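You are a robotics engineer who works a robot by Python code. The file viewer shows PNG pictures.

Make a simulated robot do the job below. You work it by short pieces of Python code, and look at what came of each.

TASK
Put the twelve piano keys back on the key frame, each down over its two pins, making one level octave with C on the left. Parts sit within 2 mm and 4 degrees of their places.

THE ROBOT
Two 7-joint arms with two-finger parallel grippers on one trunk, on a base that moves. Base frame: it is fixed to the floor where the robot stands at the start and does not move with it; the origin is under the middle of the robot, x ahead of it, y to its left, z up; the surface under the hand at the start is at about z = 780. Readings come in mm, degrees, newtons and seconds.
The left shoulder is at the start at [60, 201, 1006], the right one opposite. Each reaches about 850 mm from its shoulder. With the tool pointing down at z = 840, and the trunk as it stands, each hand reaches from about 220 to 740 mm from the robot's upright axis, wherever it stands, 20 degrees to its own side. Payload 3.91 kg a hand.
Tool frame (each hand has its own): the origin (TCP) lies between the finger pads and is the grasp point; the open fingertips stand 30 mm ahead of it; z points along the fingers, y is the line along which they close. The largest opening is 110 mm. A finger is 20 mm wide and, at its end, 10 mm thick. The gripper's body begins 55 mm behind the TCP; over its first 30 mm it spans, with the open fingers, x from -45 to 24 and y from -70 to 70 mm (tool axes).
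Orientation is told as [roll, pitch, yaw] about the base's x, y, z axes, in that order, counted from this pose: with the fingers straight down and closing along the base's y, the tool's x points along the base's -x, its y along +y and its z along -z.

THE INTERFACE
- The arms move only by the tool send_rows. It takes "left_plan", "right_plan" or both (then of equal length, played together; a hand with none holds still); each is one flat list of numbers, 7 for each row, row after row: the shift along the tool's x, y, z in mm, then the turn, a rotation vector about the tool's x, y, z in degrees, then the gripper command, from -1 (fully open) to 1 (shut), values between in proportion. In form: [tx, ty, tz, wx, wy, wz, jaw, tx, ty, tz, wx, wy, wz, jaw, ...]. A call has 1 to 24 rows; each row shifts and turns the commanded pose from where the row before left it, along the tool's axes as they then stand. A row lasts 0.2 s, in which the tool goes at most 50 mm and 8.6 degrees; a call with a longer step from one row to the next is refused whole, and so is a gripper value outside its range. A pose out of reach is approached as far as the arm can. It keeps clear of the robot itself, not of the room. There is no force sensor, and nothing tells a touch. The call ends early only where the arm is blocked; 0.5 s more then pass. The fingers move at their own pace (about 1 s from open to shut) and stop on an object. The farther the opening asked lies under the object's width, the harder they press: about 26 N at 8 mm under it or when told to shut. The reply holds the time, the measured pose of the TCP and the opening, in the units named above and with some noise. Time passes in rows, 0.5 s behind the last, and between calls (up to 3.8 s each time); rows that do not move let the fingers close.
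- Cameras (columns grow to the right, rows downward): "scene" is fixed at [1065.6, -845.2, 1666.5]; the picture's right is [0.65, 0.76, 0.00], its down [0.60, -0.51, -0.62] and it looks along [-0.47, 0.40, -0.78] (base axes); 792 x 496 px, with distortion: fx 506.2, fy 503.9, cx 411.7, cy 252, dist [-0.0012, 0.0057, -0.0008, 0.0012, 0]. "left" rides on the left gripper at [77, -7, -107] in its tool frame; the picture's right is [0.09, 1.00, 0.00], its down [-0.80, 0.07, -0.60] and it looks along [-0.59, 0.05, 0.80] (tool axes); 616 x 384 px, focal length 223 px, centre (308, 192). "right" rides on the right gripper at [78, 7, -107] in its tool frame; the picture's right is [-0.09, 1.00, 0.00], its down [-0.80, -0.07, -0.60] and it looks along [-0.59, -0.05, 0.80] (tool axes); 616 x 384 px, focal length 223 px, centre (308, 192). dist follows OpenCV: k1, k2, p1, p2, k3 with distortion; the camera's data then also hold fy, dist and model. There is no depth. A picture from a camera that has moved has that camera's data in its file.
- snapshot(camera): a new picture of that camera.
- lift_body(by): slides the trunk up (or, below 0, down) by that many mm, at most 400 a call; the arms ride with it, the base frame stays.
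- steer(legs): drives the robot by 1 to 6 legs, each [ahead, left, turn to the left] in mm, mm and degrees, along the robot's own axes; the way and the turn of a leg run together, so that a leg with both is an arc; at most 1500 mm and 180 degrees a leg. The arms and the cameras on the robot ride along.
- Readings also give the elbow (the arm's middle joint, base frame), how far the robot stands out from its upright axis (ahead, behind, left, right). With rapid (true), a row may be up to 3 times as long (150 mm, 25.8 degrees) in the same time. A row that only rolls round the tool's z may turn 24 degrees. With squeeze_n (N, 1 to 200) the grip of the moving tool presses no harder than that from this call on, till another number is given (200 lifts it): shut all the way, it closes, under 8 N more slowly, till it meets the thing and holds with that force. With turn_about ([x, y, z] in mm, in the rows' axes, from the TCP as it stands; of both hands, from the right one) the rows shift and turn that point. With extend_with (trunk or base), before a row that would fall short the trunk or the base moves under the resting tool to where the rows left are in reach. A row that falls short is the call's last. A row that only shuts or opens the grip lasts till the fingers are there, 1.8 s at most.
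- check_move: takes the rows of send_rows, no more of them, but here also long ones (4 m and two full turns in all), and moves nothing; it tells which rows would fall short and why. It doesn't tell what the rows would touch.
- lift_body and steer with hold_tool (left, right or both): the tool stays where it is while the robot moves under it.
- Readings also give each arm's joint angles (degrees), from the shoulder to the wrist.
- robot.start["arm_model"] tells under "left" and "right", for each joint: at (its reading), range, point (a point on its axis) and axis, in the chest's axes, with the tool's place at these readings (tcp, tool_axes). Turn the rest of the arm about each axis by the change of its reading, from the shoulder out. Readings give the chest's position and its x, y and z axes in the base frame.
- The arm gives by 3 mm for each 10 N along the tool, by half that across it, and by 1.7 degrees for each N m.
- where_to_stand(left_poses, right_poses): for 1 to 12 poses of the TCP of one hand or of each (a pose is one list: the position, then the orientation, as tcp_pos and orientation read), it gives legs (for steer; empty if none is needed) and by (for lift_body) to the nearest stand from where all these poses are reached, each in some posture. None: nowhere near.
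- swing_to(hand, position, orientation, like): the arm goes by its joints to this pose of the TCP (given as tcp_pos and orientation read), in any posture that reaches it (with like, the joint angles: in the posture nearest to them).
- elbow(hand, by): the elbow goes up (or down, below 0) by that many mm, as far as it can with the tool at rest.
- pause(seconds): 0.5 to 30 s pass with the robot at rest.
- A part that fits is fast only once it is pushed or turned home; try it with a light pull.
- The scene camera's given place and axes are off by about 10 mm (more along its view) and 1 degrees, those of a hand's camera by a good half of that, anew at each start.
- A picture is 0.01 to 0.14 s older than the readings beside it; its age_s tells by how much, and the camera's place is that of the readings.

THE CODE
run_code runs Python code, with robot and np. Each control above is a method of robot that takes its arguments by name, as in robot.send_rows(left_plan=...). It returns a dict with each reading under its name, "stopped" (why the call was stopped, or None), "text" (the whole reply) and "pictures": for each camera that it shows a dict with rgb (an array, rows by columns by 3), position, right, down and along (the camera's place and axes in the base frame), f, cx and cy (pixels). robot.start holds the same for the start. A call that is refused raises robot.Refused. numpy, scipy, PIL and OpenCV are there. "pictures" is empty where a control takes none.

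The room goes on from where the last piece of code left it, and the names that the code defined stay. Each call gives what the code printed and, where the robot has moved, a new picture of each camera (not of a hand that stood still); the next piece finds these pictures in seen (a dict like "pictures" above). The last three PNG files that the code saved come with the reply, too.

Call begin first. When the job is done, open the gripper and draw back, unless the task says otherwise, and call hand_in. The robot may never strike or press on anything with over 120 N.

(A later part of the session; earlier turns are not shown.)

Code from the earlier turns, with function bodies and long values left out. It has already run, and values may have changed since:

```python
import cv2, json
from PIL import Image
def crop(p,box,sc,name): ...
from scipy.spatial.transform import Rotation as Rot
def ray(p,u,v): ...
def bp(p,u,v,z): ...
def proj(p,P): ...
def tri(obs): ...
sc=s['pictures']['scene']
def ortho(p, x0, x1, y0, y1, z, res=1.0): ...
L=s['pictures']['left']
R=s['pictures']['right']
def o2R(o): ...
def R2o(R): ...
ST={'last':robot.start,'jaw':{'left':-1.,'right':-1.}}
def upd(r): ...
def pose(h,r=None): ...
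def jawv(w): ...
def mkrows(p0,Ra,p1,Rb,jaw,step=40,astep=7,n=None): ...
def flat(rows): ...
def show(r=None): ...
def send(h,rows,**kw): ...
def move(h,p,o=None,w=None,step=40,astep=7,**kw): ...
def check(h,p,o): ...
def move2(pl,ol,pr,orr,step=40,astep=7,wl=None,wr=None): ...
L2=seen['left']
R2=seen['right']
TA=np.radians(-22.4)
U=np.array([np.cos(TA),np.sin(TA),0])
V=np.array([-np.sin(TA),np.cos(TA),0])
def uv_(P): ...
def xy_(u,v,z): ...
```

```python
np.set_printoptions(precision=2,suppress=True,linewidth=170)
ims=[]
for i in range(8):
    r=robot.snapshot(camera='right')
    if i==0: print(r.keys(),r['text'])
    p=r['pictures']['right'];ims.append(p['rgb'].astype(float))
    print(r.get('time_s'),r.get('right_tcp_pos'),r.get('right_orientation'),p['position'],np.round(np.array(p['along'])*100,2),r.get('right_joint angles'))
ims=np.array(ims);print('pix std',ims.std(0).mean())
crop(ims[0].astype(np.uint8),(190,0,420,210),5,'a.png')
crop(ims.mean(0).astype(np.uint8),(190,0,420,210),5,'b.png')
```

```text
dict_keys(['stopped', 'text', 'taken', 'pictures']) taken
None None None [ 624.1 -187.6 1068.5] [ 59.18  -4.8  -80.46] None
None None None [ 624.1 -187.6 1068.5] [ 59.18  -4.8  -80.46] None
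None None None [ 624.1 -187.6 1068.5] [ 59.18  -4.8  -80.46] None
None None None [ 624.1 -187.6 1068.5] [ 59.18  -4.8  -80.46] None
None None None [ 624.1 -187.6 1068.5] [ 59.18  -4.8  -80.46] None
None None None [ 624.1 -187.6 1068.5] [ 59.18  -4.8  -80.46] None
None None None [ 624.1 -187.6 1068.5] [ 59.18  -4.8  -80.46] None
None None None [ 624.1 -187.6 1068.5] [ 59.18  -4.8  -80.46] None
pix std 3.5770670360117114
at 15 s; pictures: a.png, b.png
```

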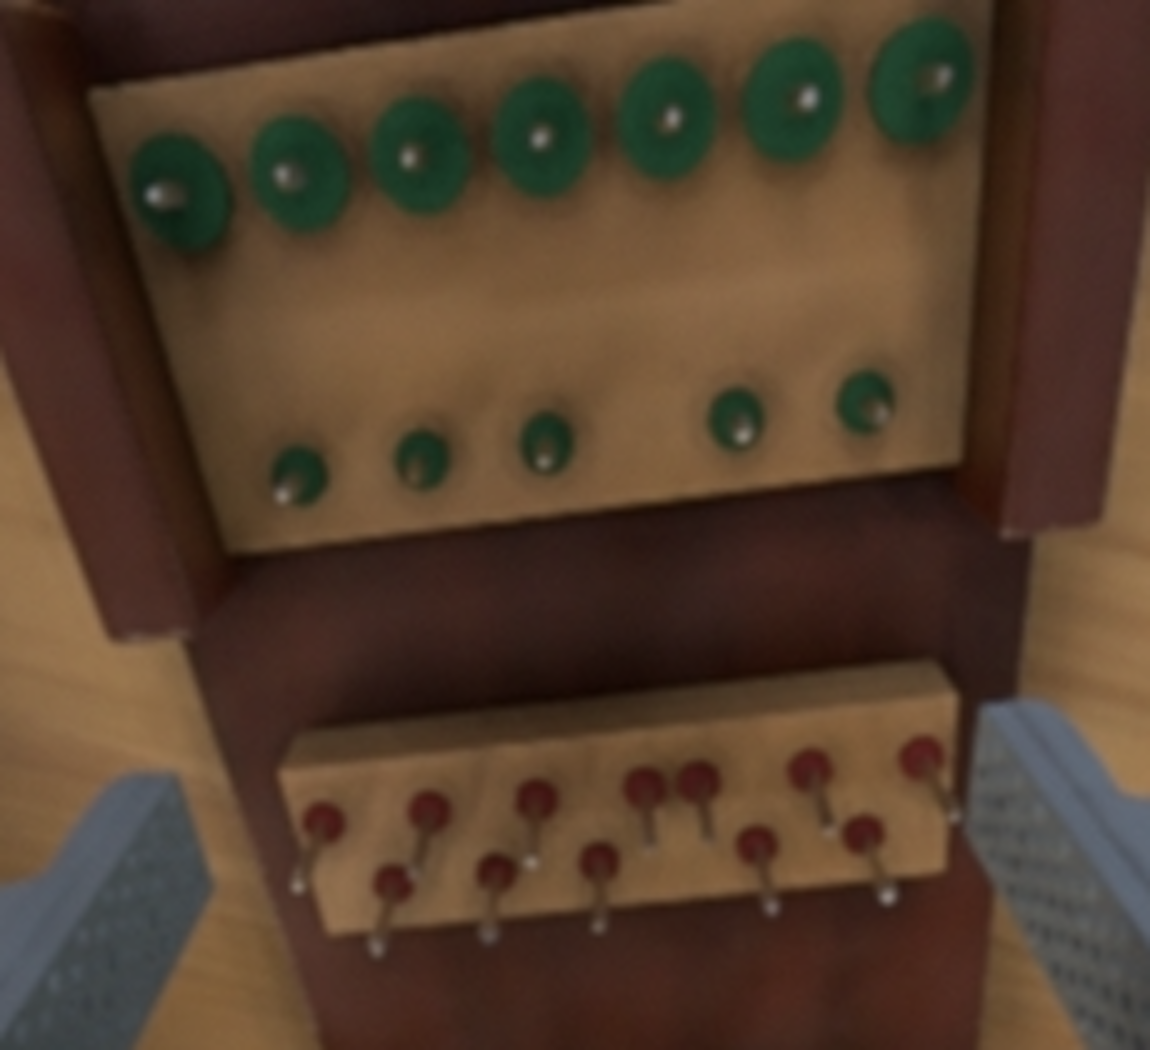

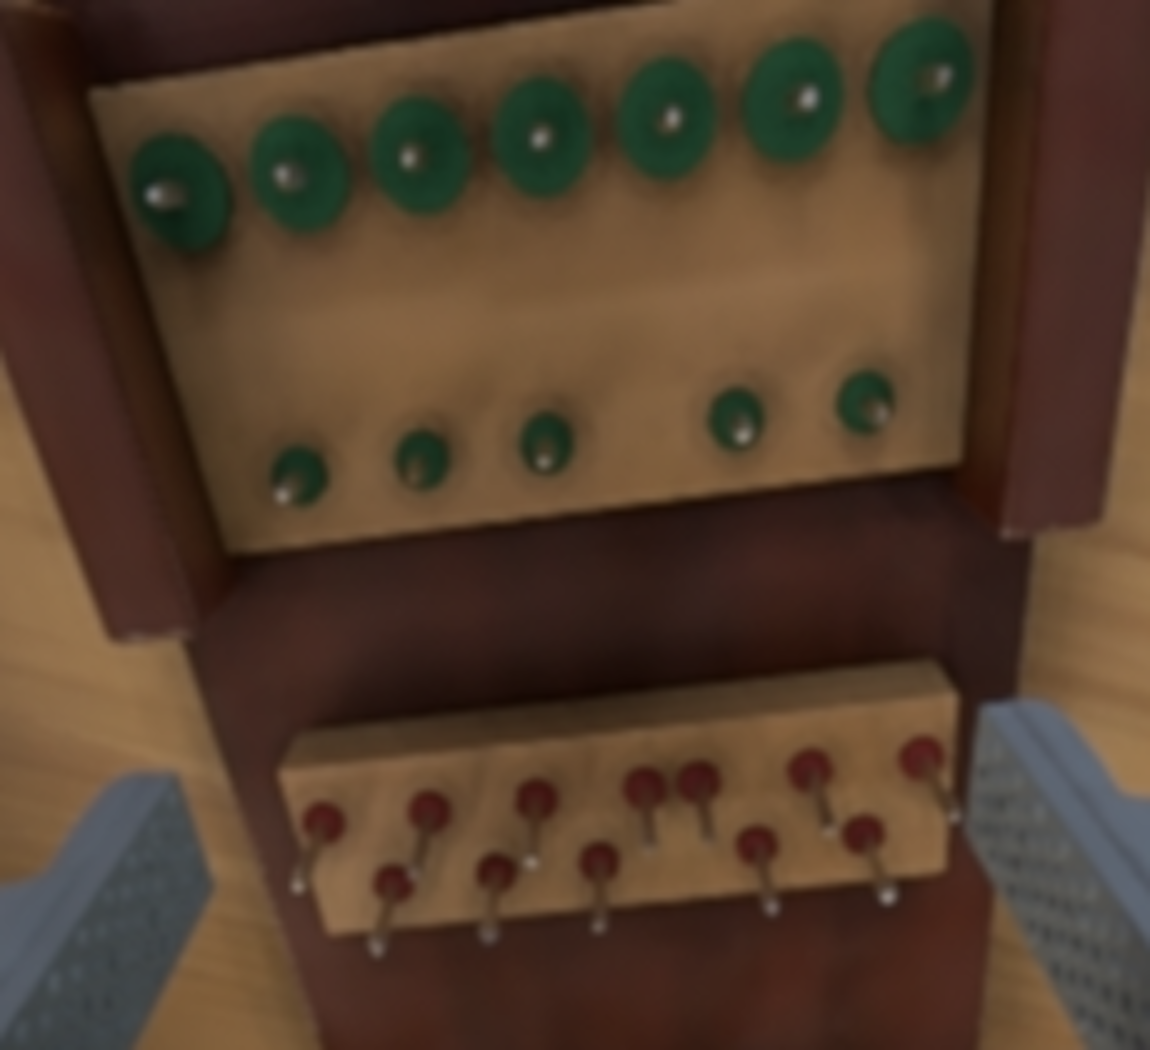

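```python
def camR(p): return np.stack([p['right'],p['down'],p['along']],1)
for i in range(8):
    r=upd(robot.pause(seconds=0.5))
    p=robot.snapshot(camera='right')['pictures']['right']
    t,Rt=pose('right')
    print(r['time_s'],t,r['right_orientation'],p['position'],np.round(np.array(p['along'])*100,2),Rt.T@(p['position']-t),Rot.from_matrix(Rt.T@camR(p)).as_euler('xyz',degrees=True),r['chest position'])
```

```text
15.0 [ 700.9 -193.7  961.5] [0.2, 0.0, 0.4] [ 624.  -187.7 1068.7] [ 59.19  -4.79 -80.45] [  76.86    6.91 -107.18] [-36.45  -0.02  95.27] [55.6, -183.4, 1005.8]
15.5 [ 700.9 -193.7  961.5] [0.2, 0.0, 0.4] [ 624.  -187.7 1068.7] [ 59.19  -4.79 -80.46] [  76.86    6.91 -107.18] [-36.45  -0.02  95.26] [55.6, -183.4, 1005.8]
16.0 [ 700.9 -193.7  961.4] [0.2, 0.0, 0.4] [ 624.  -187.7 1068.6] [ 59.18  -4.79 -80.46] [  76.86    6.91 -107.18] [-36.44  -0.03  95.26] [55.6, -183.4, 1005.8]
16.6 [ 700.9 -193.7  961.4] [0.2, 0.0, 0.4] [ 624.  -187.7 1068.6] [ 59.19  -4.79 -80.46] [  76.86    6.91 -107.18] [-36.45  -0.03  95.26] [55.6, -183.4, 1005.8]
17.1 [ 700.9 -193.7  961.4] [0.2, 0.0, 0.4] [ 624.  -187.7 1068.6] [ 59.19  -4.79 -80.46] [  76.86    6.91 -107.18] [-36.45  -0.03  95.26] [55.6, -183.4, 1005.8]
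17.6 [ 700.9 -193.7  961.4] [0.2, 0.0, 0.4] [ 624.  -187.7 1068.6] [ 59.19  -4.79 -80.46] [  76.86    6.91 -107.18] [-36.45  -0.03  95.26] [55.6, -183.4, 1005.8]
18.1 [ 700.9 -193.7  961.4] [0.2, 0.0, 0.4] [ 624.  -187.7 1068.6] [ 59.19  -4.79 -80.46] [  76.86    6.91 -107.18] [-36.45  -0.03  95.26] [55.6, -183.4, 1005.8]
18.6 [ 700.9 -193.7  961.4] [0.2, 0.0, 0.4] [ 624.  -187.7 1068.6] [ 59.19  -4.79 -80.46] [  76.86    6.91 -107.18] [-36.45  -0.03  95.26] [55.6, -183.4, 1005.8]
at 19 s; pictures: scene
```

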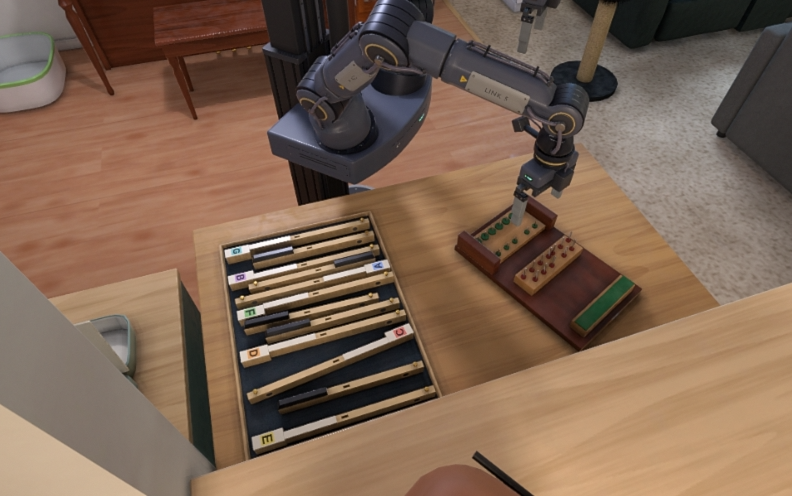

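```python
def shot(h,n=1):
    ps=[robot.snapshot(camera=h)['pictures'][h] for i in range(n)]
    p=dict(ps[-1])
    if n>1: p['rgb']=np.clip(np.mean([q['rgb'].astype(float) for q in ps],0)+.5,0,255).astype(np.uint8)
    if h!='scene':
        p['tcp'],p['Rt']=pose(h);p['hand']=h;p['q']=ST['last'][h+'_joint angles'];p['w']=ST['last'][h+'_gripper_width']
    return p
def settle(t=0.5): return upd(robot.pause(seconds=t))
CAL=[]
views=[([700,-195,960],[0,0,0]),([700,-195,915],[0,0,0]),([740,-195,915],[0,0,0]),([700,-140,915],[0,0,0]),([700,-250,915],[0,0,0]),
 ([700,-195,915],[0,0,30]),([700,-195,925],[0,0,60]),([700,-195,930],[0,0,90]),([700,-195,915],[0,0,-30]),([700,-195,925],[0,0,-60]),([700,-195,930],[0,0,-90]),
 ([690,-195,915],[0,-20,0]),([670,-195,930],[0,12,0]),([700,-210,920],[20,0,0]),([700,-180,920],[-20,0,0]),([690,-195,1000],[0,0,0])]
for P,o in views:
    c=check('right',P,o)
    if 'every row is in reach' not in c: print(P,o,c);continue
    move('right',P,o);settle()
    p=shot('right',3);CAL.append(p)
    print(p['tcp']-P,R2o(p['Rt'])-o,p['Rt'].T@(p['position']-p['tcp']),Rot.from_matrix(p['Rt'].T@camR(p)).as_euler('xyz',degrees=True))
def mosaic(ps,name,cols=3,box=(0,0,616,240),sc=1):
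    x0,y0,x1,y1=box
    ims=[cv2.resize((p['rgb'] if isinstance(p,dict) else p)[y0:y1,x0:x1],None,fx=sc,fy=sc,interpolation=cv2.INTER_CUBIC) for p in ps]
    while len(ims)%cols: ims.append(ims[0]*0)
    Image.fromarray(np.vstack([np.hstack(ims[i:i+cols]) for i in range(0,len(ims),cols)])).save(name)
mosaic(CAL,'a.png')
```

```text
[ 0.8  0.8 -0.4] [ 0.2  0.1 -0.2] [  76.51    7.31 -106.64] [-36.55   0.07  95.09]
[-0.6 -0.4  0.2] [ 0.  -0.2 -0.2] [  75.85    7.23 -107.47] [-36.47  -0.13  95.06]
[ 0.9 -2.2 -1. ] [-0.5  0.1 -0.4] [  77.74    6.93 -106.73] [-36.51   0.03  94.93]
[-2.4 -0.9  0.2] [0.2 0.1 0.3] [  74.55    7.16 -106.55] [-36.37   0.05  94.99]
[1.7 1.  0.9] [-0.1 -0.2  0.3] [  76.39    7.52 -106.28] [-36.45   0.05  95.04]
[-0.8 -1.4  0.2] [ 0.   0.3 -0.4] [  75.95    6.37 -106.7 ] [-36.61  -0.14  95.12]
[-0.1  1.4 -1. ] [-0.1 -0.2  0.2] [  75.58    5.06 -107.47] [-36.41  -0.1   95.2 ]
[ 1.2 -0.2  0.2] [ 0.1 -0.1  0. ] [  77.81    6.09 -107.33] [-36.58   0.04  95.  ]
[ 0.5 -0.2  1.4] [-0.2 -0.2 -0. ] [  77.31    6.17 -105.99] [-36.54  -0.    94.98]
[-0.2 -0.2 -0.4] [-0.1  0.3  0.2] [  77.59    7.62 -106.21] [-36.62   0.    95.01]
[-1.7 -0.3 -0.2] [ 0.2  0.2 -0.2] [  77.5    9.7 -106.3] [-36.43  -0.1   95.02]
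[-0.1  0.8  0.8] [-0.1 -0.   0.1] [  76.61    7.1  -105.26] [-36.47   0.09  94.98]
[ 0.6 -1.3 -0.9] [ 0.3 -0.1  0.3] [  76.72    8.34 -107.65] [-36.46  -0.05  95.12]
[ 2.2  0.5 -0.1] [-0.6  0.  -0.3] [  78.15    7.09 -108.08] [-36.53   0.08  95.03]
[-1.7  1.4 -0.4] [0.2 0.1 0. ] [  76.37    5.48 -106.41] [-36.52   0.01  94.97]
[-2.3 -1.7  1.8] [ 0.1 -0.1  0.1] [  76.6     7.42 -105.72] [-36.55  -0.09  95.08]
at 50 s; pictures: scene, right, a.png
```

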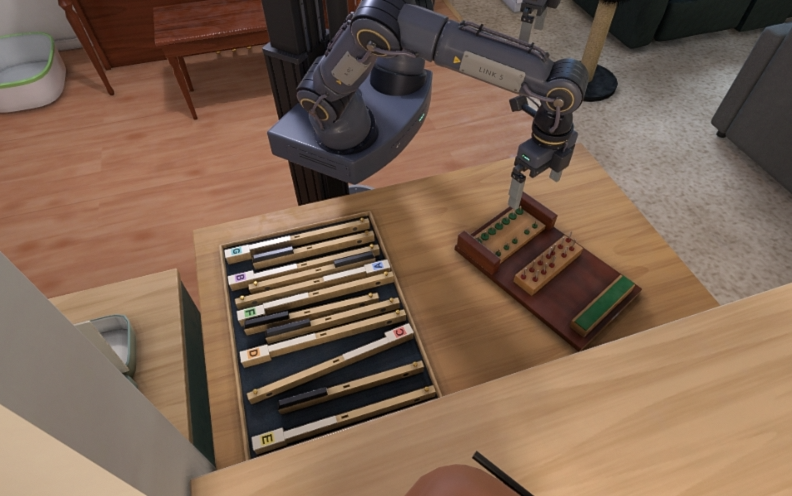

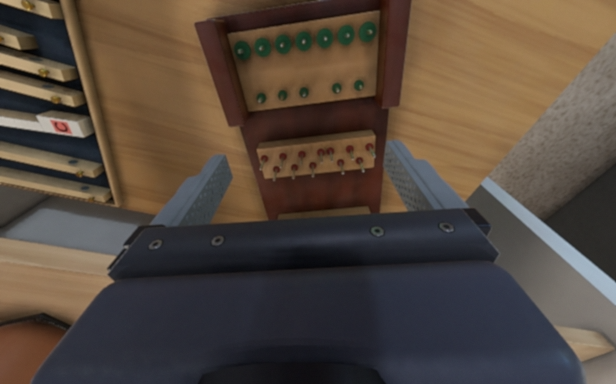

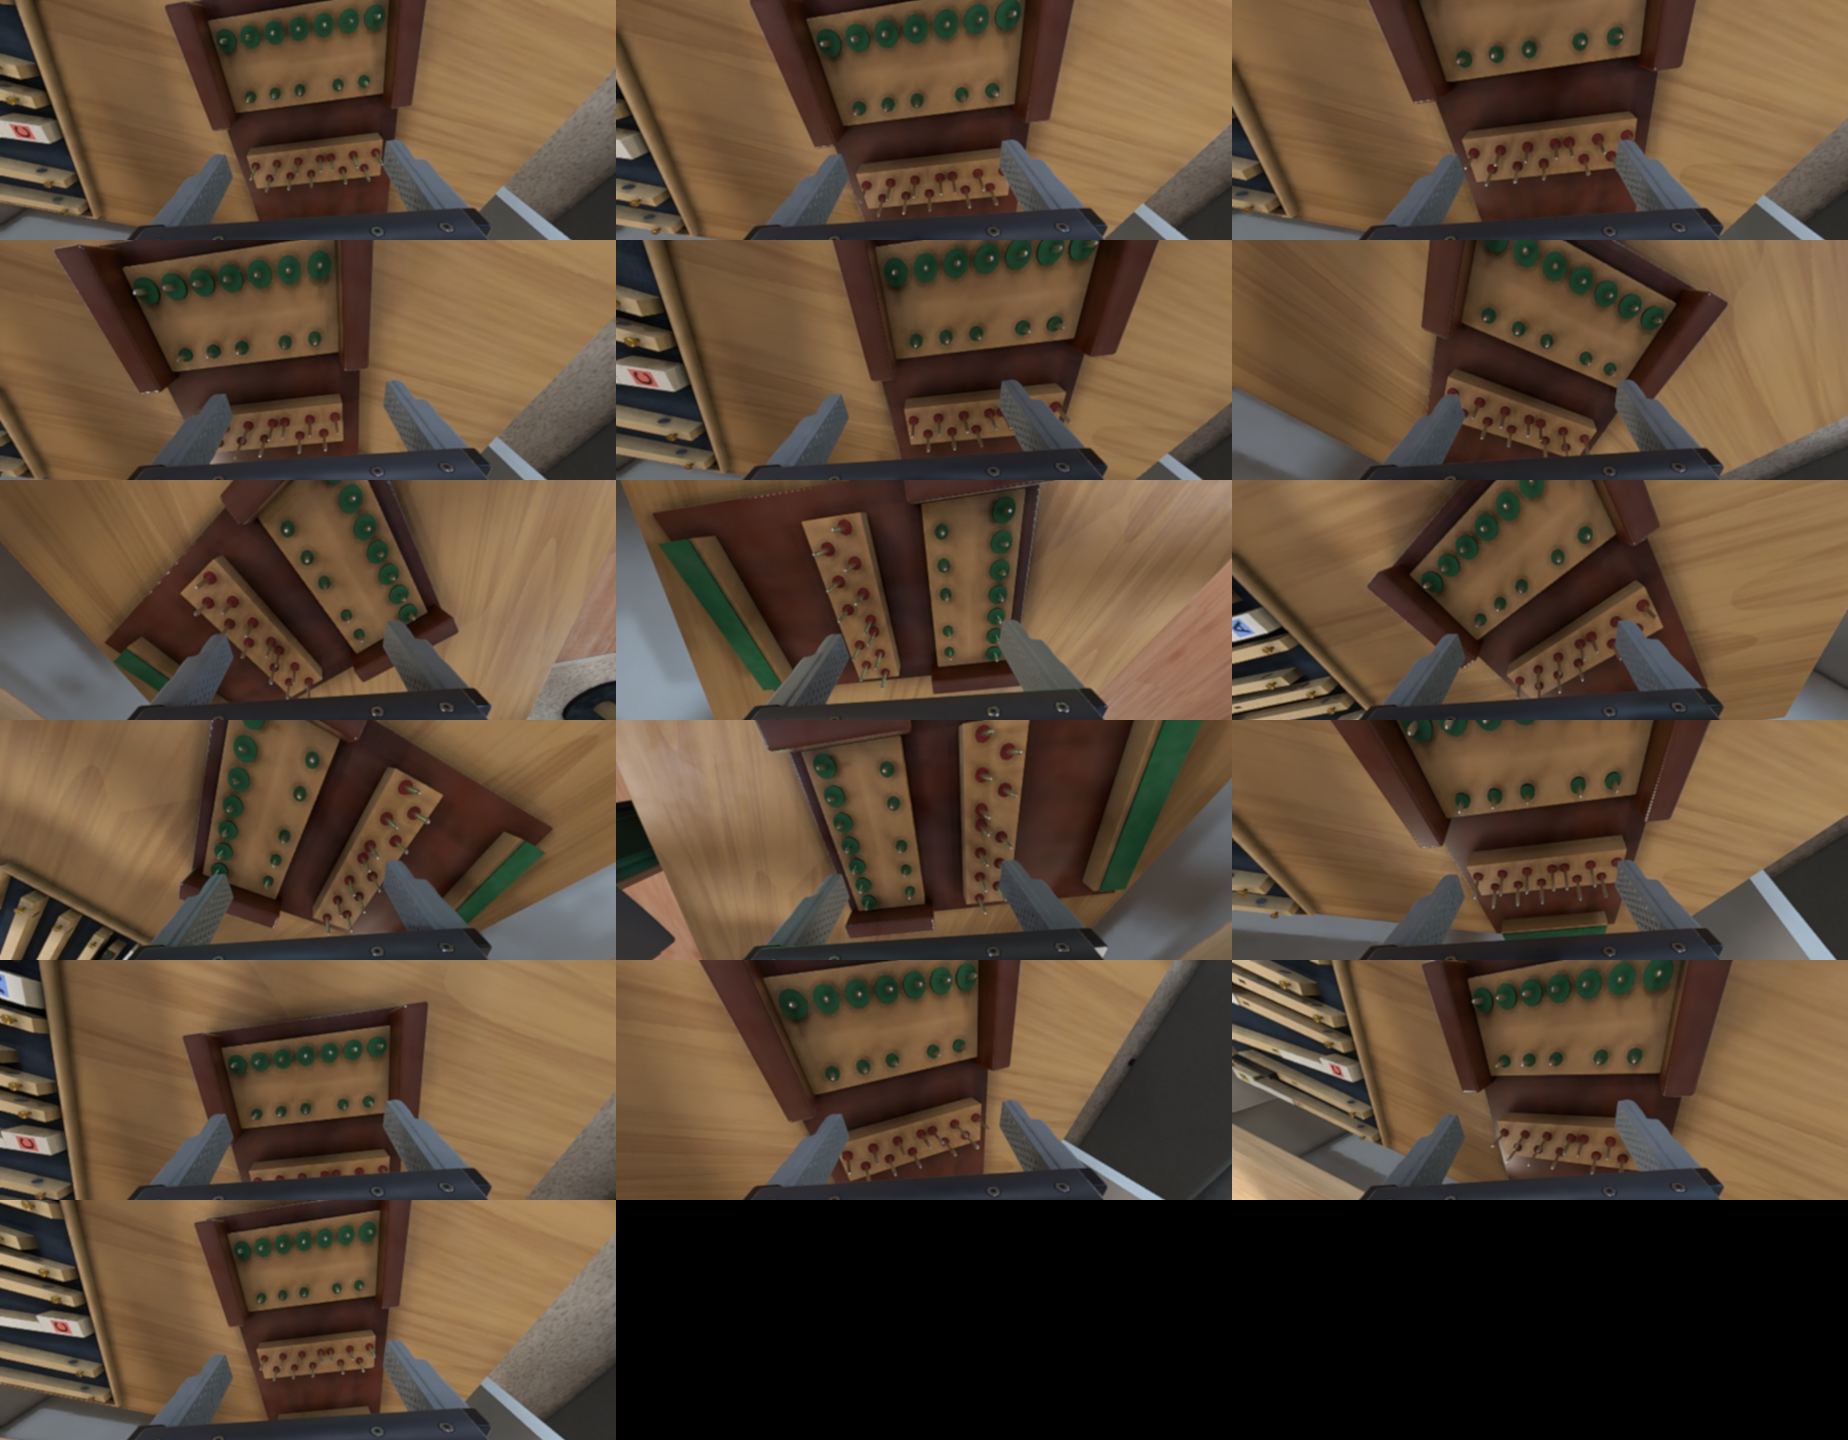

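```python
from scipy.optimize import least_squares
from scipy.ndimage import map_coordinates, gaussian_filter, gaussian_filter1d
# hand picked in first 5x crop (pose as CAL[0] approx)
def c5(x,y): return (190+(x+.5)/5-.5,(y+.5)/5-.5)
gw=[(921,80),(792,100),(666,118),(542,137),(420,155),(300,173),(182,191)]
gb=[(866,402),(737,419),(547,442),(423,459),(299,476)]
rw=[(922,757),(810,770),(698,781),(645,788),(537,800),(429,812),(323,823)]
rb=[(863,834),(757,845),(599,862),(496,873),(393,884)]
p0=dict(CAL[0]);p0['position']=np.array([624.1,-187.6,1068.5])
WN=['C','D','E','F','G','A','B'];BN=['C#','D#','F#','G#','A#']
names=['f'+n for n in WN+BN]+['b'+n for n in WN+BN]
# heights from scene cam
def s5(x,y): return (440+(x+.5)/5-.5,170+(y+.5)/5-.5)
print(tri([(p0,*c5(*gw[0])),(sc,*s5(398,207))]),tri([(p0,*c5(*gb[0])),(sc,*s5(474,278))]),tri([(p0,*c5(*rw[0])),(sc,*s5(642,349))]),tri([(p0,*c5(*rw[6])),(sc,*s5(418,534))]))
def draw(p,pts,name=None,box=(0,0,616,240),sc=3,lines=None):
    x0,y0,x1,y1=box
    im=cv2.resize(p['rgb'][y0:y1,x0:x1],None,fx=sc,fy=sc,interpolation=cv2.INTER_CUBIC).copy()
    def cv(q): return (int(round(((q[0]-x0+.5)*sc-.5)*16)),int(round(((q[1]-y0+.5)*sc-.5)*16)))
    for q in pts:
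        if np.all(np.abs(q)<3000): cv2.circle(im,cv(q),32,(0,255,255),-1,cv2.LINE_AA,4)
    for l in (lines or []):
        for a,b in zip(l[:-1],l[1:]):
            if np.all(np.abs(a)<3000) and np.all(np.abs(b)<3000): cv2.line(im,cv(a),cv(b),(255,0,255),1,cv2.LINE_AA,4)
    if name: Image.fromarray(im).save(name)
    return im
X0=np.array([bp(p0,*c5(*q),805) for q in gw+gb]+[bp(p0,*c5(*q),818) for q in rw+rb])
print(X0)
ims=[draw(p,proj(p,X0),sc=1) for p in CAL]
mosaic(ims,'a.png')
```

```text
[ 616.34 -128.68  801.79] [ 669.9  -137.73  806.35] [ 748.75 -122.82  818.86] [ 753.97 -272.12  815.97]
[[ 621.29 -124.88  805.  ]
 [ 622.04 -148.67  805.  ]
 [ 622.55 -172.27  805.  ]
 [ 623.26 -195.85  805.  ]
 [ 623.86 -219.4   805.  ]
 [ 624.5  -242.9   805.  ]
 [ 625.19 -266.38  805.  ]
 [ 675.02 -132.17  805.  ]
 [ 675.79 -159.75  805.  ]
 [ 676.53 -201.12  805.  ]
 [ 677.43 -228.67  805.  ]
 [ 678.34 -256.66  805.  ]
 [ 753.71 -116.98  818.  ]
 [ 754.65 -144.34  818.  ]
 [ 755.06 -172.06  818.  ]
 [ 755.75 -185.34  818.  ]
 [ 756.54 -212.62  818.  ]
 [ 757.34 -240.28  818.  ]
 [ 757.92 -267.73  818.  ]
 [ 774.23 -130.32  818.  ]
 [ 774.92 -157.51  818.  ]
 [ 776.15 -198.69  818.  ]
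 [ 776.94 -225.98  818.  ]
 [ 777.74 -253.61  818.  ]]
at 50 s; pictures: a.png
```

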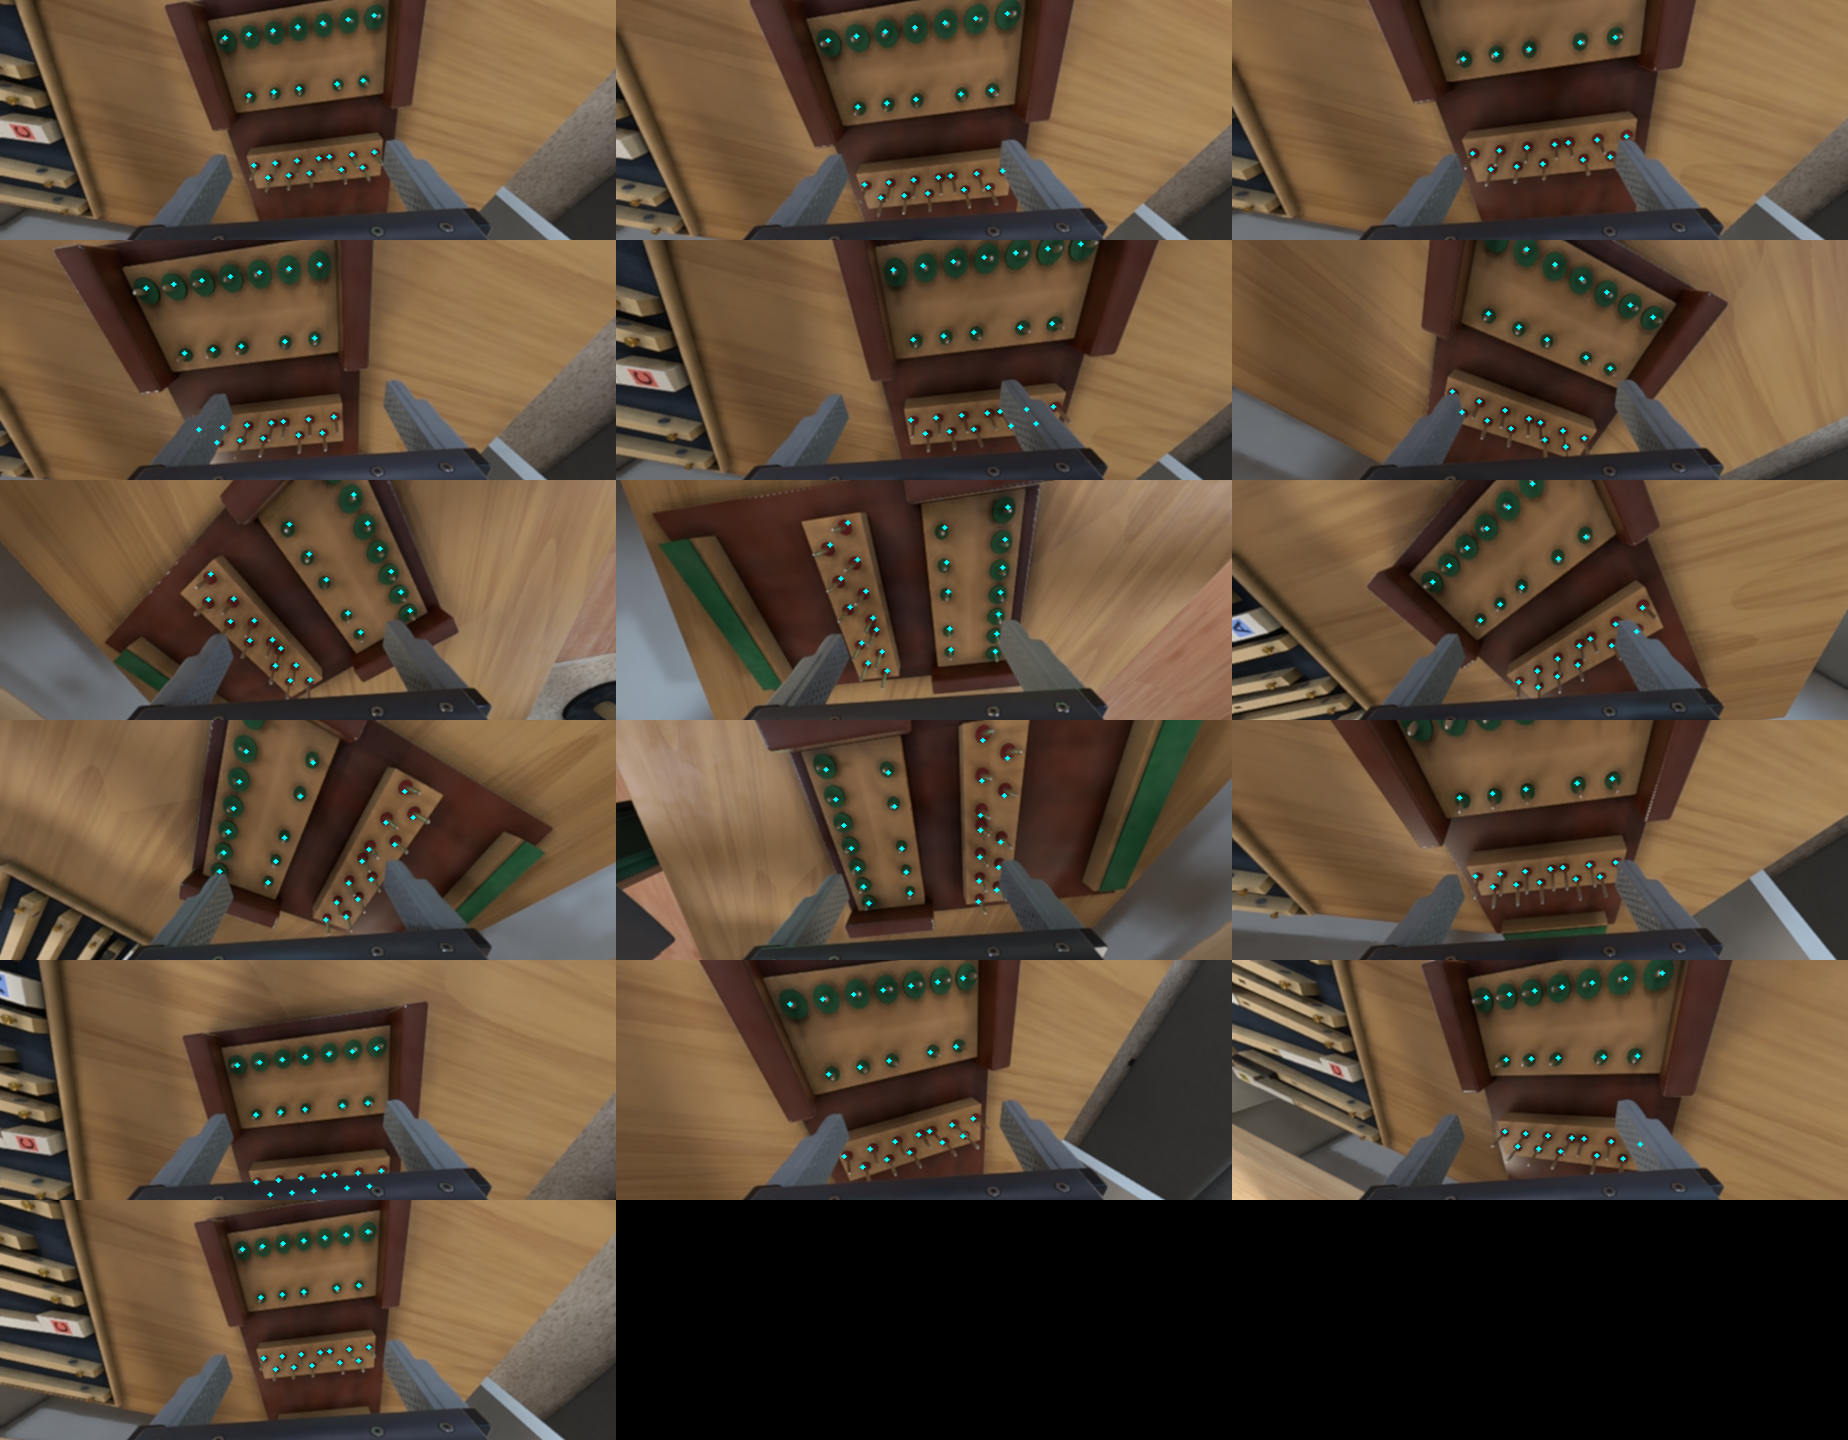

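```python
RAD=np.array([10.]*7+[6.]*5+[5.5]*12)
def circ(c,r,n=48):
    a=np.arange(n)*2*np.pi/n
    return np.array(c)+r*np.stack([np.cos(a),np.sin(a),0*a],-1)
def samp(im,uv,order=3): return map_coordinates(im,[uv[...,1],uv[...,0]],order=order,mode='nearest',prefilter=order>1)
def chans(p):
    if 'ch' not in p:
        im=gaussian_filter(p['rgb'].astype(float),(0.5,0.5,0))
        Rr,G,B=im[...,0],im[...,1],im[...,2]
        p['ch']={'R':Rr,'G':G,'B':B,'Y':im.mean(2)}
    return p['ch']
def samp1(im,uv): 
    return cv2.remap(im.astype(np.float32),uv[...,0].astype(np.float32),uv[...,1].astype(np.float32),cv2.INTER_CUBIC)
def disc(p,c,r,kind,search=4):
    ch=chans(p);q0=proj(p,c)[0]
    E=proj(p,circ(c,r))
    if E[:,0].min()<3 or E[:,0].max()>612 or E[:,1].min()<2 or E[:,1].max()>380: return None
    Rr,G,B=ch['R'],ch['G'],ch['B']
    M=((G>Rr*1.15)&(G>B*1.05)&(G>25)) if kind=='g' else ((Rr>G*1.9)&(Rr>45))
    off=np.zeros(2)
    inner=np.vstack([proj(p,circ(c,r*f,24)) for f in(.4,.6,.8)])
    if search:
        best=-1;Mf=gaussian_filter(M.astype(np.float32),.8)
        outer=proj(p,circ(c,r*1.25,24))
        for dx in np.arange(-search,search+.1,1):
            for dy in np.arange(-search,search+.1,1):
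                s_=samp(Mf,inner+[dx,dy],1).mean()-.5*samp(Mf,outer+[dx,dy],1).mean()
                if s_>best: best=s_;off=np.array([dx,dy])
    if samp(M.astype(float),inner+off,1).mean()<.45: return None
    T=np.roll(E,-1,0)-np.roll(E,1,0);N=np.stack([T[:,1],-T[:,0]],1);N/=np.linalg.norm(N,axis=1)[:,None]
    if np.mean(np.sum(N*(E-q0),1))<0: N=-N
    I=Rr if kind=='g' else G
    ts=np.arange(-2.5,2.51,.1);dr=0
    for it in range(3):
        S=(E+off)[:,None]+(ts[None,:,None]+dr)*N[:,None]
        pr=samp1(I,S);g=gaussian_filter1d(pr,3,axis=1,order=1)*10
        k=g[:,4:-4].argmax(1)+4;gm=g[np.arange(len(k)),k];d=ts[k]
        # colour outside must be rail wood
        So=(E+off)+(d[:,None]+dr+1.6)*N
        r_,g_,b_=samp(Rr,So,1),samp(G,So,1),samp(B,So,1)
        ok=(k>4)&(k<len(ts)-5)&(gm>.45*np.percentile(gm,80))&(r_>g_*1.05)&(g_>b_*1.15)&(r_<g_*1.7)
        if ok.sum()<24: return None
        A=np.c_[N,np.ones(len(N))][ok]
        sol=least_squares(lambda x:A@x-d[ok],np.zeros(3),loss='soft_l1',f_scale=.15)
        off=off+sol.x[:2];dr+=sol.x[2]
    rms=np.sqrt(np.mean(sol.fun**2))
    cov=np.linalg.inv(A.T@A)
    if np.sqrt(cov[0,0]+cov[1,1])>.42 or abs(dr)>1.5: return None
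    return q0+off,dr,rms,ok.sum()
KIND=['g']*12+['r']*12
def detect(p,X,search=4):
    out={}
    for j in range(24):
        d=disc(p,X[j],RAD[j],KIND[j],search)
        if d is not None: out[j]=d
    return out
DET=[detect(p,X0) for p in CAL]
print([len(d) for d in DET])
for j in range(24): print(names[j],np.round([np.mean([d[j][k] for d in DET if j in d]) for k in(1,2,3)],2),sum(j in d for d in DET))
```

```text
[22, 21, 16, 20, 15, 19, 21, 23, 18, 22, 23, 17, 14, 22, 19, 22]
fC [-0.39  0.38 43.25] 8
fD [-0.56  0.4  47.78] 9
fE [-0.72  0.36 46.23] 13
fF [-0.7   0.38 44.85] 13
fG [-0.71  0.4  44.86] 14
fA [-0.59  0.4  46.33] 12
fB [-0.43  0.35 40.09] 11
fC# [ 0.26  0.39 44.62] 16
fD# [ 0.22  0.35 46.31] 16
fF# [ 0.17  0.41 46.88] 16
fG# [ 0.23  0.39 46.56] 16
fA# [ 0.19  0.4  43.56] 16
bC [ 0.22  0.3  38.85] 13
bD [ 0.24  0.3  42.2 ] 15
bE [ 0.34  0.29 40.5 ] 14
bF [ 0.3   0.34 40.67] 15
bG [ 0.22  0.3  43.27] 15
bA [ 0.19  0.28 43.57] 14
bB [ 0.14  0.31 42.54] 13
bC# [ 0.22  0.35 43.33] 9
bD# [ 0.27  0.36 43.4 ] 10
bF# [ 0.17  0.37 43.53] 15
bG# [ 0.19  0.33 42.75] 12
bA# [ 0.11  0.36 42.22] 9
at 50 s; pictures: none, as the robot has not moved
```

```python
def rv(x): return Rot.from_rotvec(np.radians(x)).as_matrix()
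def projRC(Rc,c,P,f=223.4,cx=307.5,cy=191.5):
    Q=(np.atleast_2d(P)-c)@Rc
    return np.stack([cx+f*Q[:,0]/Q[:,2],cy+f*Q[:,1]/Q[:,2]],-1)
def BA(ps,dets,X0,sp=1.,sr=.15,basis='cam',fitf=False):
    n=len(ps)
    def unpack(x): return x[:6],x[6:9],x[9:81].reshape(24,3),x[81:].reshape(n,6)
    def cams(x):
        m,k,X,D=unpack(x);out=[]
        for i,p in enumerate(ps):
            if basis=='cam': Rc,c=camR(p),np.array(p['position'])
            else: Rc,c=p['Rt']@RTC,p['tcp']+p['Rt']@PTC
            c=c+Rc@m[:3]+D[i,:3];Rc=rv(D[i,3:])@Rc@rv(m[3:])
            out.append((Rc,c))
        return out
    def res(x):
        m,k,X,D=unpack(x);r=[]
        for (Rc,c),d in zip(cams(x),dets):
            js=list(d);r.append(((projRC(Rc,c,X[js],223.4+k[0],307.5+k[1],191.5+k[2])-np.array([d[j][0] for j in js]))/.15).ravel())
        r.append((D[:,:3]/sp).ravel());r.append((D[:,3:]/sr).ravel());r.append(k/(3 if fitf else .001))
        return np.concatenate(r)
    x0=np.concatenate([np.zeros(9),X0.ravel(),np.zeros(6*n)])
    sol=least_squares(res,x0,loss='soft_l1')
    m,k,X,D=unpack(sol.x);npx=2*sum(len(d) for d in dets)
    print(basis,'mount',m,'k',k,'px rms',np.sqrt(np.mean(sol.fun[:npx]**2))*.15,'Dstd',D.std(0))
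    return m,k,X,D,cams(sol.x)
RTC=Rot.from_matrix([p['Rt'].T@camR(p) for p in CAL]).mean().as_matrix();PTC=np.mean([p['Rt'].T@(p['position']-p['tcp']) for p in CAL],0)
print(PTC,RTC.T)
o1=BA(CAL,DET,X0,basis='cam');o2=BA(CAL,DET,X0,basis='tcp');o3=BA(CAL,DET,X0,basis='cam',fitf=True)
print(o1[3]);print(o1[2])
```

```text
[  76.7     7.04 -106.67] [[-0.09  1.    0.  ]
 [-0.8  -0.07 -0.59]
 [-0.59 -0.05  0.8 ]]
cam mount [ 1.11  4.59 -2.79  0.41  0.08 -0.2 ] k [ 0.  0. -0.] px rms 0.09479551475505604 Dstd [0.48 0.38 0.5  0.05 0.06 0.04]
tcp mount [ 0.74  2.91 -3.11  0.4   0.16 -0.3 ] k [ 0. -0. -0.] px rms 0.09414344563056774 Dstd [0.54 0.38 0.45 0.05 0.07 0.05]
cam mount [ 1.12  4.5  -2.22  0.56  0.08 -0.2 ] k [-0.44  0.   -0.63] px rms 0.09351943030436494 Dstd [0.47 0.4  0.52 0.05 0.06 0.05]
[[-0.84 -0.12 -0.02 -0.06  0.02 -0.01]
 [-0.61 -0.15  0.02 -0.01 -0.04 -0.04]
 [ 0.21  0.37  0.03  0.08 -0.05  0.05]
 [-0.73  0.05 -0.17 -0.03  0.04 -0.02]
 [-0.11 -1.    0.2  -0.03  0.04  0.  ]
 [ 0.18 -0.04 -0.27  0.08 -0.01  0.06]
 [-0.77 -0.09  0.16 -0.03 -0.01  0.07]
 [ 0.11  0.01 -0.42 -0.09  0.01  0.02]
 [ 0.47  0.59  0.48  0.03 -0.05 -0.01]
 [ 0.3   0.04  0.33  0.02  0.02 -0.02]
 [-0.26  0.14  0.16 -0.08  0.07 -0.04]
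 [ 0.59 -0.05  1.32 -0.01  0.11 -0.1 ]
 [-0.01 -0.53 -0.26  0.02 -0.16  0.01]
 [ 0.71  0.04 -1.02 -0.04  0.01  0.05]
 [ 0.13  0.71  0.23  0.04  0.02 -0.05]
 [ 0.33 -0.08 -0.62  0.05 -0.03  0.  ]]
[[ 622.33 -124.09  811.38]
 [ 623.23 -147.52  811.59]
 [ 624.08 -170.83  811.29]
 [ 625.   -194.17  811.39]
 [ 625.92 -217.5   811.44]
 [ 626.87 -240.95  811.54]
 [ 628.04 -264.27  811.69]
 [ 675.35 -130.79  811.77]
 [ 676.39 -158.05  811.97]
 [ 678.01 -198.9   811.73]
 [ 679.03 -226.16  811.98]
 [ 680.13 -253.47  811.54]
 [ 754.52 -114.01  821.77]
 [ 755.47 -141.31  822.1 ]
 [ 756.64 -168.71  821.93]
 [ 757.2  -182.14  821.97]
 [ 758.09 -209.47  822.1 ]
 [ 759.14 -236.76  822.2 ]
 [ 760.29 -264.01  821.93]
 [ 774.81 -126.9   822.13]
 [ 775.9  -154.17  822.15]
 [ 777.48 -195.1   822.18]
 [ 778.56 -222.33  822.18]
 [ 779.47 -249.6   822.29]]
at 50 s; pictures: none, as the robot has not moved
```

```python
views=[([690,-195,905],[0,-35,0]),([660,-195,905],[0,-45,0]),([660,-195,940],[0,25,0]),([700,-230,920],[35,0,0]),([700,-170,920],[-35,0,0]),([720,-195,900],[0,0,0]),([720,-150,900],[0,0,0]),([720,-240,900],[0,0,0])]
CAL2=[]
for P,o in views:
    c=check('right',P,o)
    if 'every row is in reach' not in c: print(P,o,c);continue
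    move('right',P,o);settle()
    p=shot('right',3);CAL2.append(p)
    print(p['tcp']-P,R2o(p['Rt'])-o)
move('right',[690,-195,960],[0,0,0])
mosaic(CAL2,'a.png')
```

```text
[ 0.1  0.4 -2.8] [-0.3  0.3  0. ]
[ 1.7 -1.5  0.2] [ 0.3  0.  -0.2]
[0.9 0.7 1.2] [-0.2 -0.3 -0.1]
[-0.5  0.8  0.7] [ 0.  -0.1 -0.1]
[-1.7  1.1 -0.4] [0.2 0.1 0.3]
[-0.1 -1.  -0.4] [-0.3 -0.1 -0.1]
[ 1.8 -1.4  1.2] [0.1 0.2 0.2]
[-0.8  0.1 -0.6] [ 0.1  0.  -0.1]
at 70 s; pictures: scene, right, a.png
```

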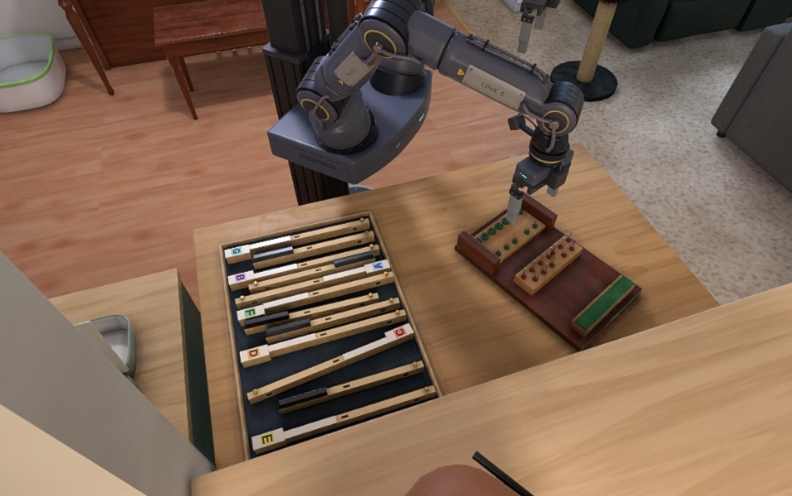

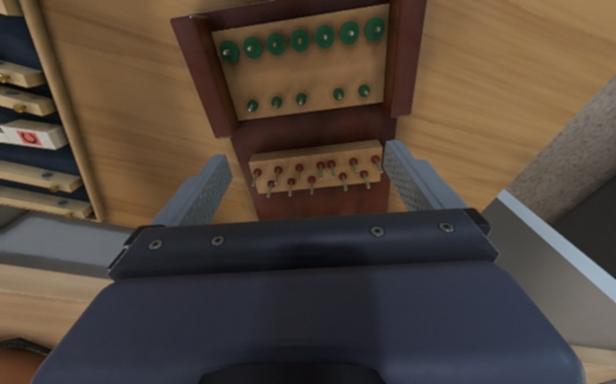

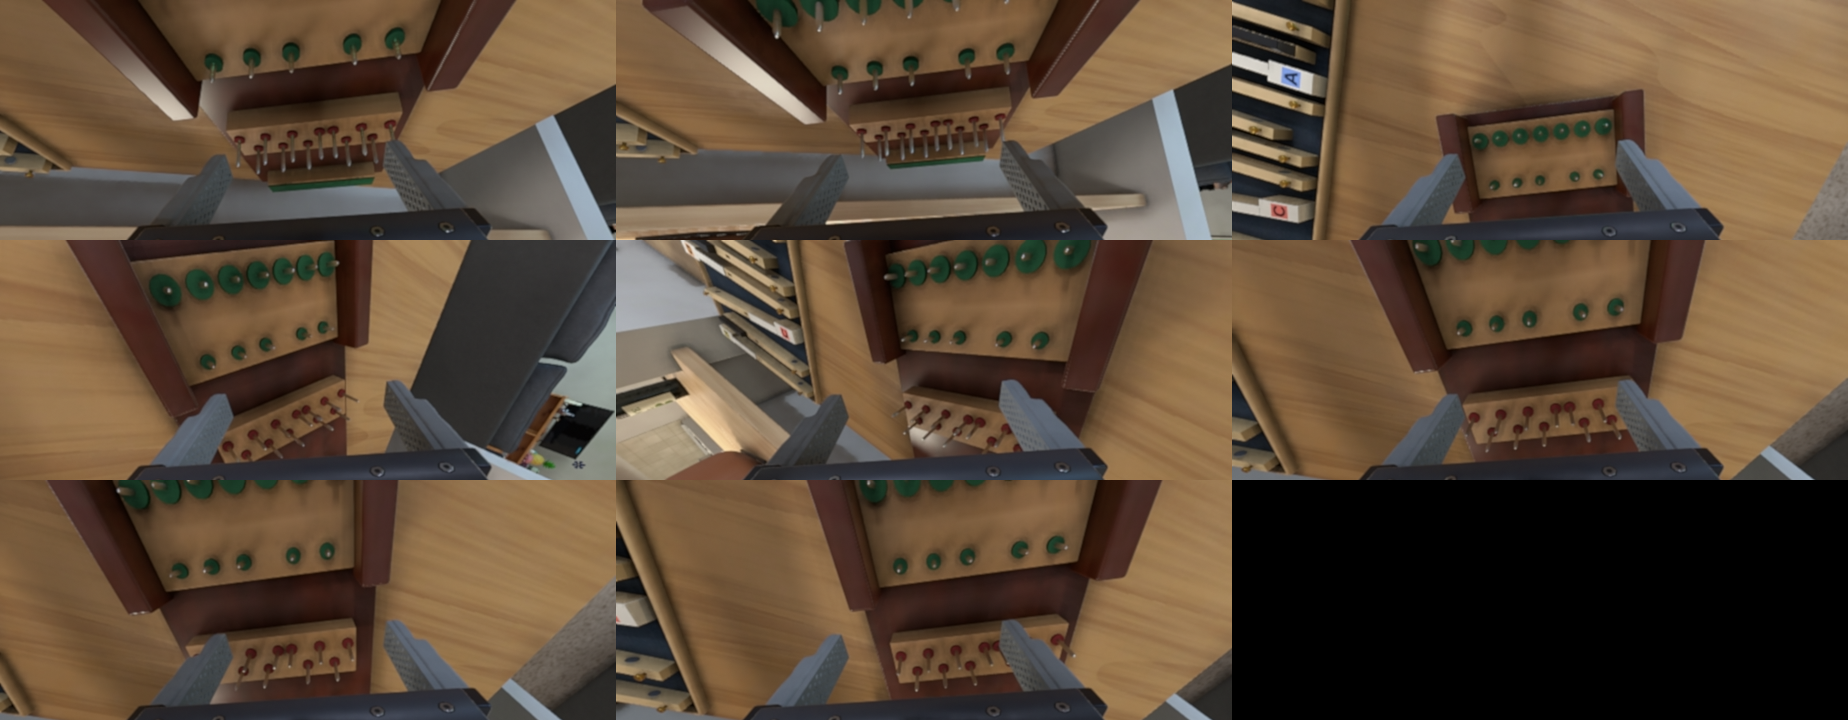

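```python
ALL=CAL+CAL2
NOM={'right':(Rot.from_matrix([p['Rt'].T@camR(p) for p in ALL]).mean().as_matrix(),np.mean([p['Rt'].T@(p['position']-p['tcp']) for p in ALL],0))}
print(NOM)
def toolpose(p):
    Rn,Pn=NOM[p['hand']]
    Rt=Rot.from_matrix([p['Rt'],camR(p)@Rn.T]).mean().as_matrix()
    return (p['tcp']+(np.array(p['position'])-Rt@Pn))/2,Rt
ORD=['C','C#','D','D#','E','F','F#','G','G#','A','A#','B']
def framepts(g):
    # frame axes: x to the back, y left; origin in line of the white balance pins, mid octave; z absolute
    O,xfw,xfb,xbb,zf,zfb,zb=g
    P=[[xfw,(3-i)*O/7,zf] for i in range(7)]+[[xfb,(5.5-ORD.index(n))*O/12,zfb] for n in BN]
    P+=[[0,(5.5-ORD.index(n))*O/12,zb] for n in WN]+[[xbb,(5.5-ORD.index(n))*O/12,zb] for n in BN]
    return np.array(P)
def F2W(fp,P): return np.atleast_2d(P)@rv([0,0,fp[2]]).T+[fp[0],fp[1],0]
def mkcam(p,Rc,c):
    q=dict(p);q.update(position=c,right=Rc[:,0],down=Rc[:,1],along=Rc[:,2],cx=307.5,cy=191.5,f=223.4);return q
MNT={'right':(NOM['right'][0]@rv(o1[0][3:]),NOM['right'][1]+NOM['right'][0]@o1[0][:3])}
def cam(p):
    t,Rt=toolpose(p);Rm,Pm=MNT[p['hand']]
    return mkcam(p,Rt@Rm,t+Rt@Pm)
Xc=o1[2]
DET=[detect(cam(p),Xc,2) for p in ALL];print([len(d) for d in DET])
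def BA2(ps,dets,h,fp0,g0,fixframe=False):
    n=len(ps);TP=[toolpose(p) for p in ps];Rm,Pm=MNT[h]
    def un(x): return x[:6],x[6:9],x[9:16],x[16:].reshape(n,6)
    def cams(x):
        m,fp,g,D=un(x)
        return [(rv(D[i,3:])@Rt@Rm@rv(m[3:]),t+D[i,:3]+Rt@(Pm+m[:3])) for i,(t,Rt) in enumerate(TP)]
    def res(x):
        m,fp,g,D=un(x);X=F2W(fp,framepts(g));r=[]
        for (Rc,c),d in zip(cams(x),dets):
            js=list(d);r.append(((projRC(Rc,c,X[js])-np.array([d[j][0] for j in js]))/.15).ravel())
        r+=[(D[:,:3]/.45).ravel(),(D[:,3:]/.06).ravel()]
        if fixframe: r+=[(g-g0)*100]
        return np.concatenate(r)
    sol=least_squares(res,np.concatenate([np.zeros(6),fp0,g0,np.zeros(6*n)]),loss='soft_l1')
    m,fp,g,D=un(sol.x);npx=2*sum(len(d) for d in dets)
    sd=np.sqrt(np.diag(np.linalg.inv(sol.jac.T@sol.jac)))
    print('m',m,'sd',sd[:6],'fp',fp,'g',g,'rms',np.sqrt(np.mean(sol.fun[:npx]**2))*.15,'D',D.std(0))
    return (Rm@rv(m[3:]),Pm+m[:3]),fp,g,[mkcam(p,*c) for p,c in zip(ps,cams(sol.x))]
mnt,FP,G,CC=BA2(ALL,DET,'right',np.array([757.3,-189,2.2]),np.array([164,-132,-80,20,811.5,811.8,822.]))
MNT['right']=mnt;print(mnt[1])
X=F2W(FP,framepts(G))
for j in range(24):
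    ob=[(c,*d[j][0]) for c,d in zip(CC,DET) if j in d]
    print(names[j],(tri(ob)-X[j]))
```

```text
{'right': (array([[-0.09, -0.8 , -0.59],
       [ 1.  , -0.07, -0.05],
       [ 0.  , -0.59,  0.8 ]]), array([  76.8 ,    7.12, -106.69]))}
[22, 22, 16, 20, 15, 19, 22, 23, 18, 22, 23, 17, 14, 21, 19, 20, 17, 16, 12, 22, 16, 15, 13, 13]
m [ 0.45  0.26 -0.59  0.03 -0.1   0.11] sd [0.39 0.27 0.72 0.05 0.06 0.06] fp [ 756.83 -189.2     2.07] g [ 164.03 -132.65  -79.82   19.95  811.62  811.85  822.24] rms 0.11913658439686532 D [0.39 0.25 0.4  0.02 0.02 0.03]
[  75.13    8.3  -112.25]
fC [ 0.01 -0.03 -0.02]
fD [ 0.   -0.06  0.14]
fE [-0.04 -0.   -0.1 ]
fF [-0.05 -0.01 -0.06]
fG [-0.03  0.03 -0.05]
fA [-0.03 -0.02 -0.  ]
fB [ 0.25 -0.01  0.1 ]
fC# [ 0.02  0.03 -0.01]
fD# [0.01 0.02 0.1 ]
fF# [ 0.01  0.03 -0.02]
fG# [-0.01  0.02  0.11]
fA# [ 0.01 -0.03 -0.19]
bC [-0.06 -0.02 -0.02]
bD [-0.06 -0.01  0.01]
bE [ 0.02 -0.17  0.01]
bF [ 0.14  0.09 -0.11]
bG [-0.07 -0.    0.06]
bA [-0.01 -0.    0.06]
bB [ 0.06 -0.03 -0.14]
bC# [-0.05  0.05  0.01]
bD# [0.01 0.   0.02]
bF# [-0.02 -0.05  0.03]
bG# [ 0.05  0.01 -0.01]
bA# [-0.38 -0.06  0.31]
at 70 s; pictures: none, as the robot has not moved
```

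```python
def W2F(P,fp=None):
    fp=FP if fp is None else fp
    return (np.atleast_2d(P)-[fp[0],fp[1],0])@rv([0,0,fp[2]])
def planeview(p,O,A,B,ar,br,res):
    # image: columns along A (ar[0]..ar[1]), rows along B (br[0]..br[1])
    a=np.arange(ar[0],ar[1],res*np.sign(ar[1]-ar[0]));b=np.arange(br[0],br[1],res*np.sign(br[1]-br[0]))
    AA,BB=np.meshgrid(a,b)
    P=np.array(O)+AA.reshape(-1,1)*np.array(A)+BB.reshape(-1,1)*np.array(B)
    uv=proj(p,P).reshape(AA.shape+(2,)).astype(np.float32)
    return cv2.remap(p['rgb'],uv[...,0],uv[...,1],cv2.INTER_CUBIC)
def grid(im,ar,br,res,sa=10,sb=10,col=(0,255,255),full=False):
    im=im.copy();H,W=im.shape[:2]
    for a in np.arange(np.ceil(min(ar)/sa)*sa,max(ar),sa):
        x=int(round(abs(a-ar[0])/res));cv2.line(im,(x,0),(x,H if full else 8),col,1);cv2.putText(im,'%g'%a,(x+2,20),0,.38,col,1,cv2.LINE_AA)
    for b in np.arange(np.ceil(min(br)/sb)*sb,max(br),sb):
        y=int(round(abs(b-br[0])/res));cv2.line(im,(0,y),(W if full else 8,y),col,1);cv2.line(im,(W-8,y),(W,y),col,1);cv2.putText(im,'%g'%b,(10,y+4),0,.38,col,1,cv2.LINE_AA)
    return im
def gam(im,g=.7): return (255*(im/255.)**g).astype(np.uint8)
FX=rv([0,0,FP[2]])[:,0];FY=rv([0,0,FP[2]])[:,1];Z=np.array([0,0,1.]);FO=np.array([FP[0],FP[1],0])
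out=[]
for i,x in((16,0),(17,20),(16,-80),(17,-132.7)):
    ar=(100,-100);br=(865,800)
    out.append(grid(gam(planeview(CC[i],FO+x*FX,FY,Z,ar,br,.16)),ar,br,.16,10,5))
Image.fromarray(np.vstack(out)).save('a.png')
```

```text
at 70 s; pictures: a.png
```

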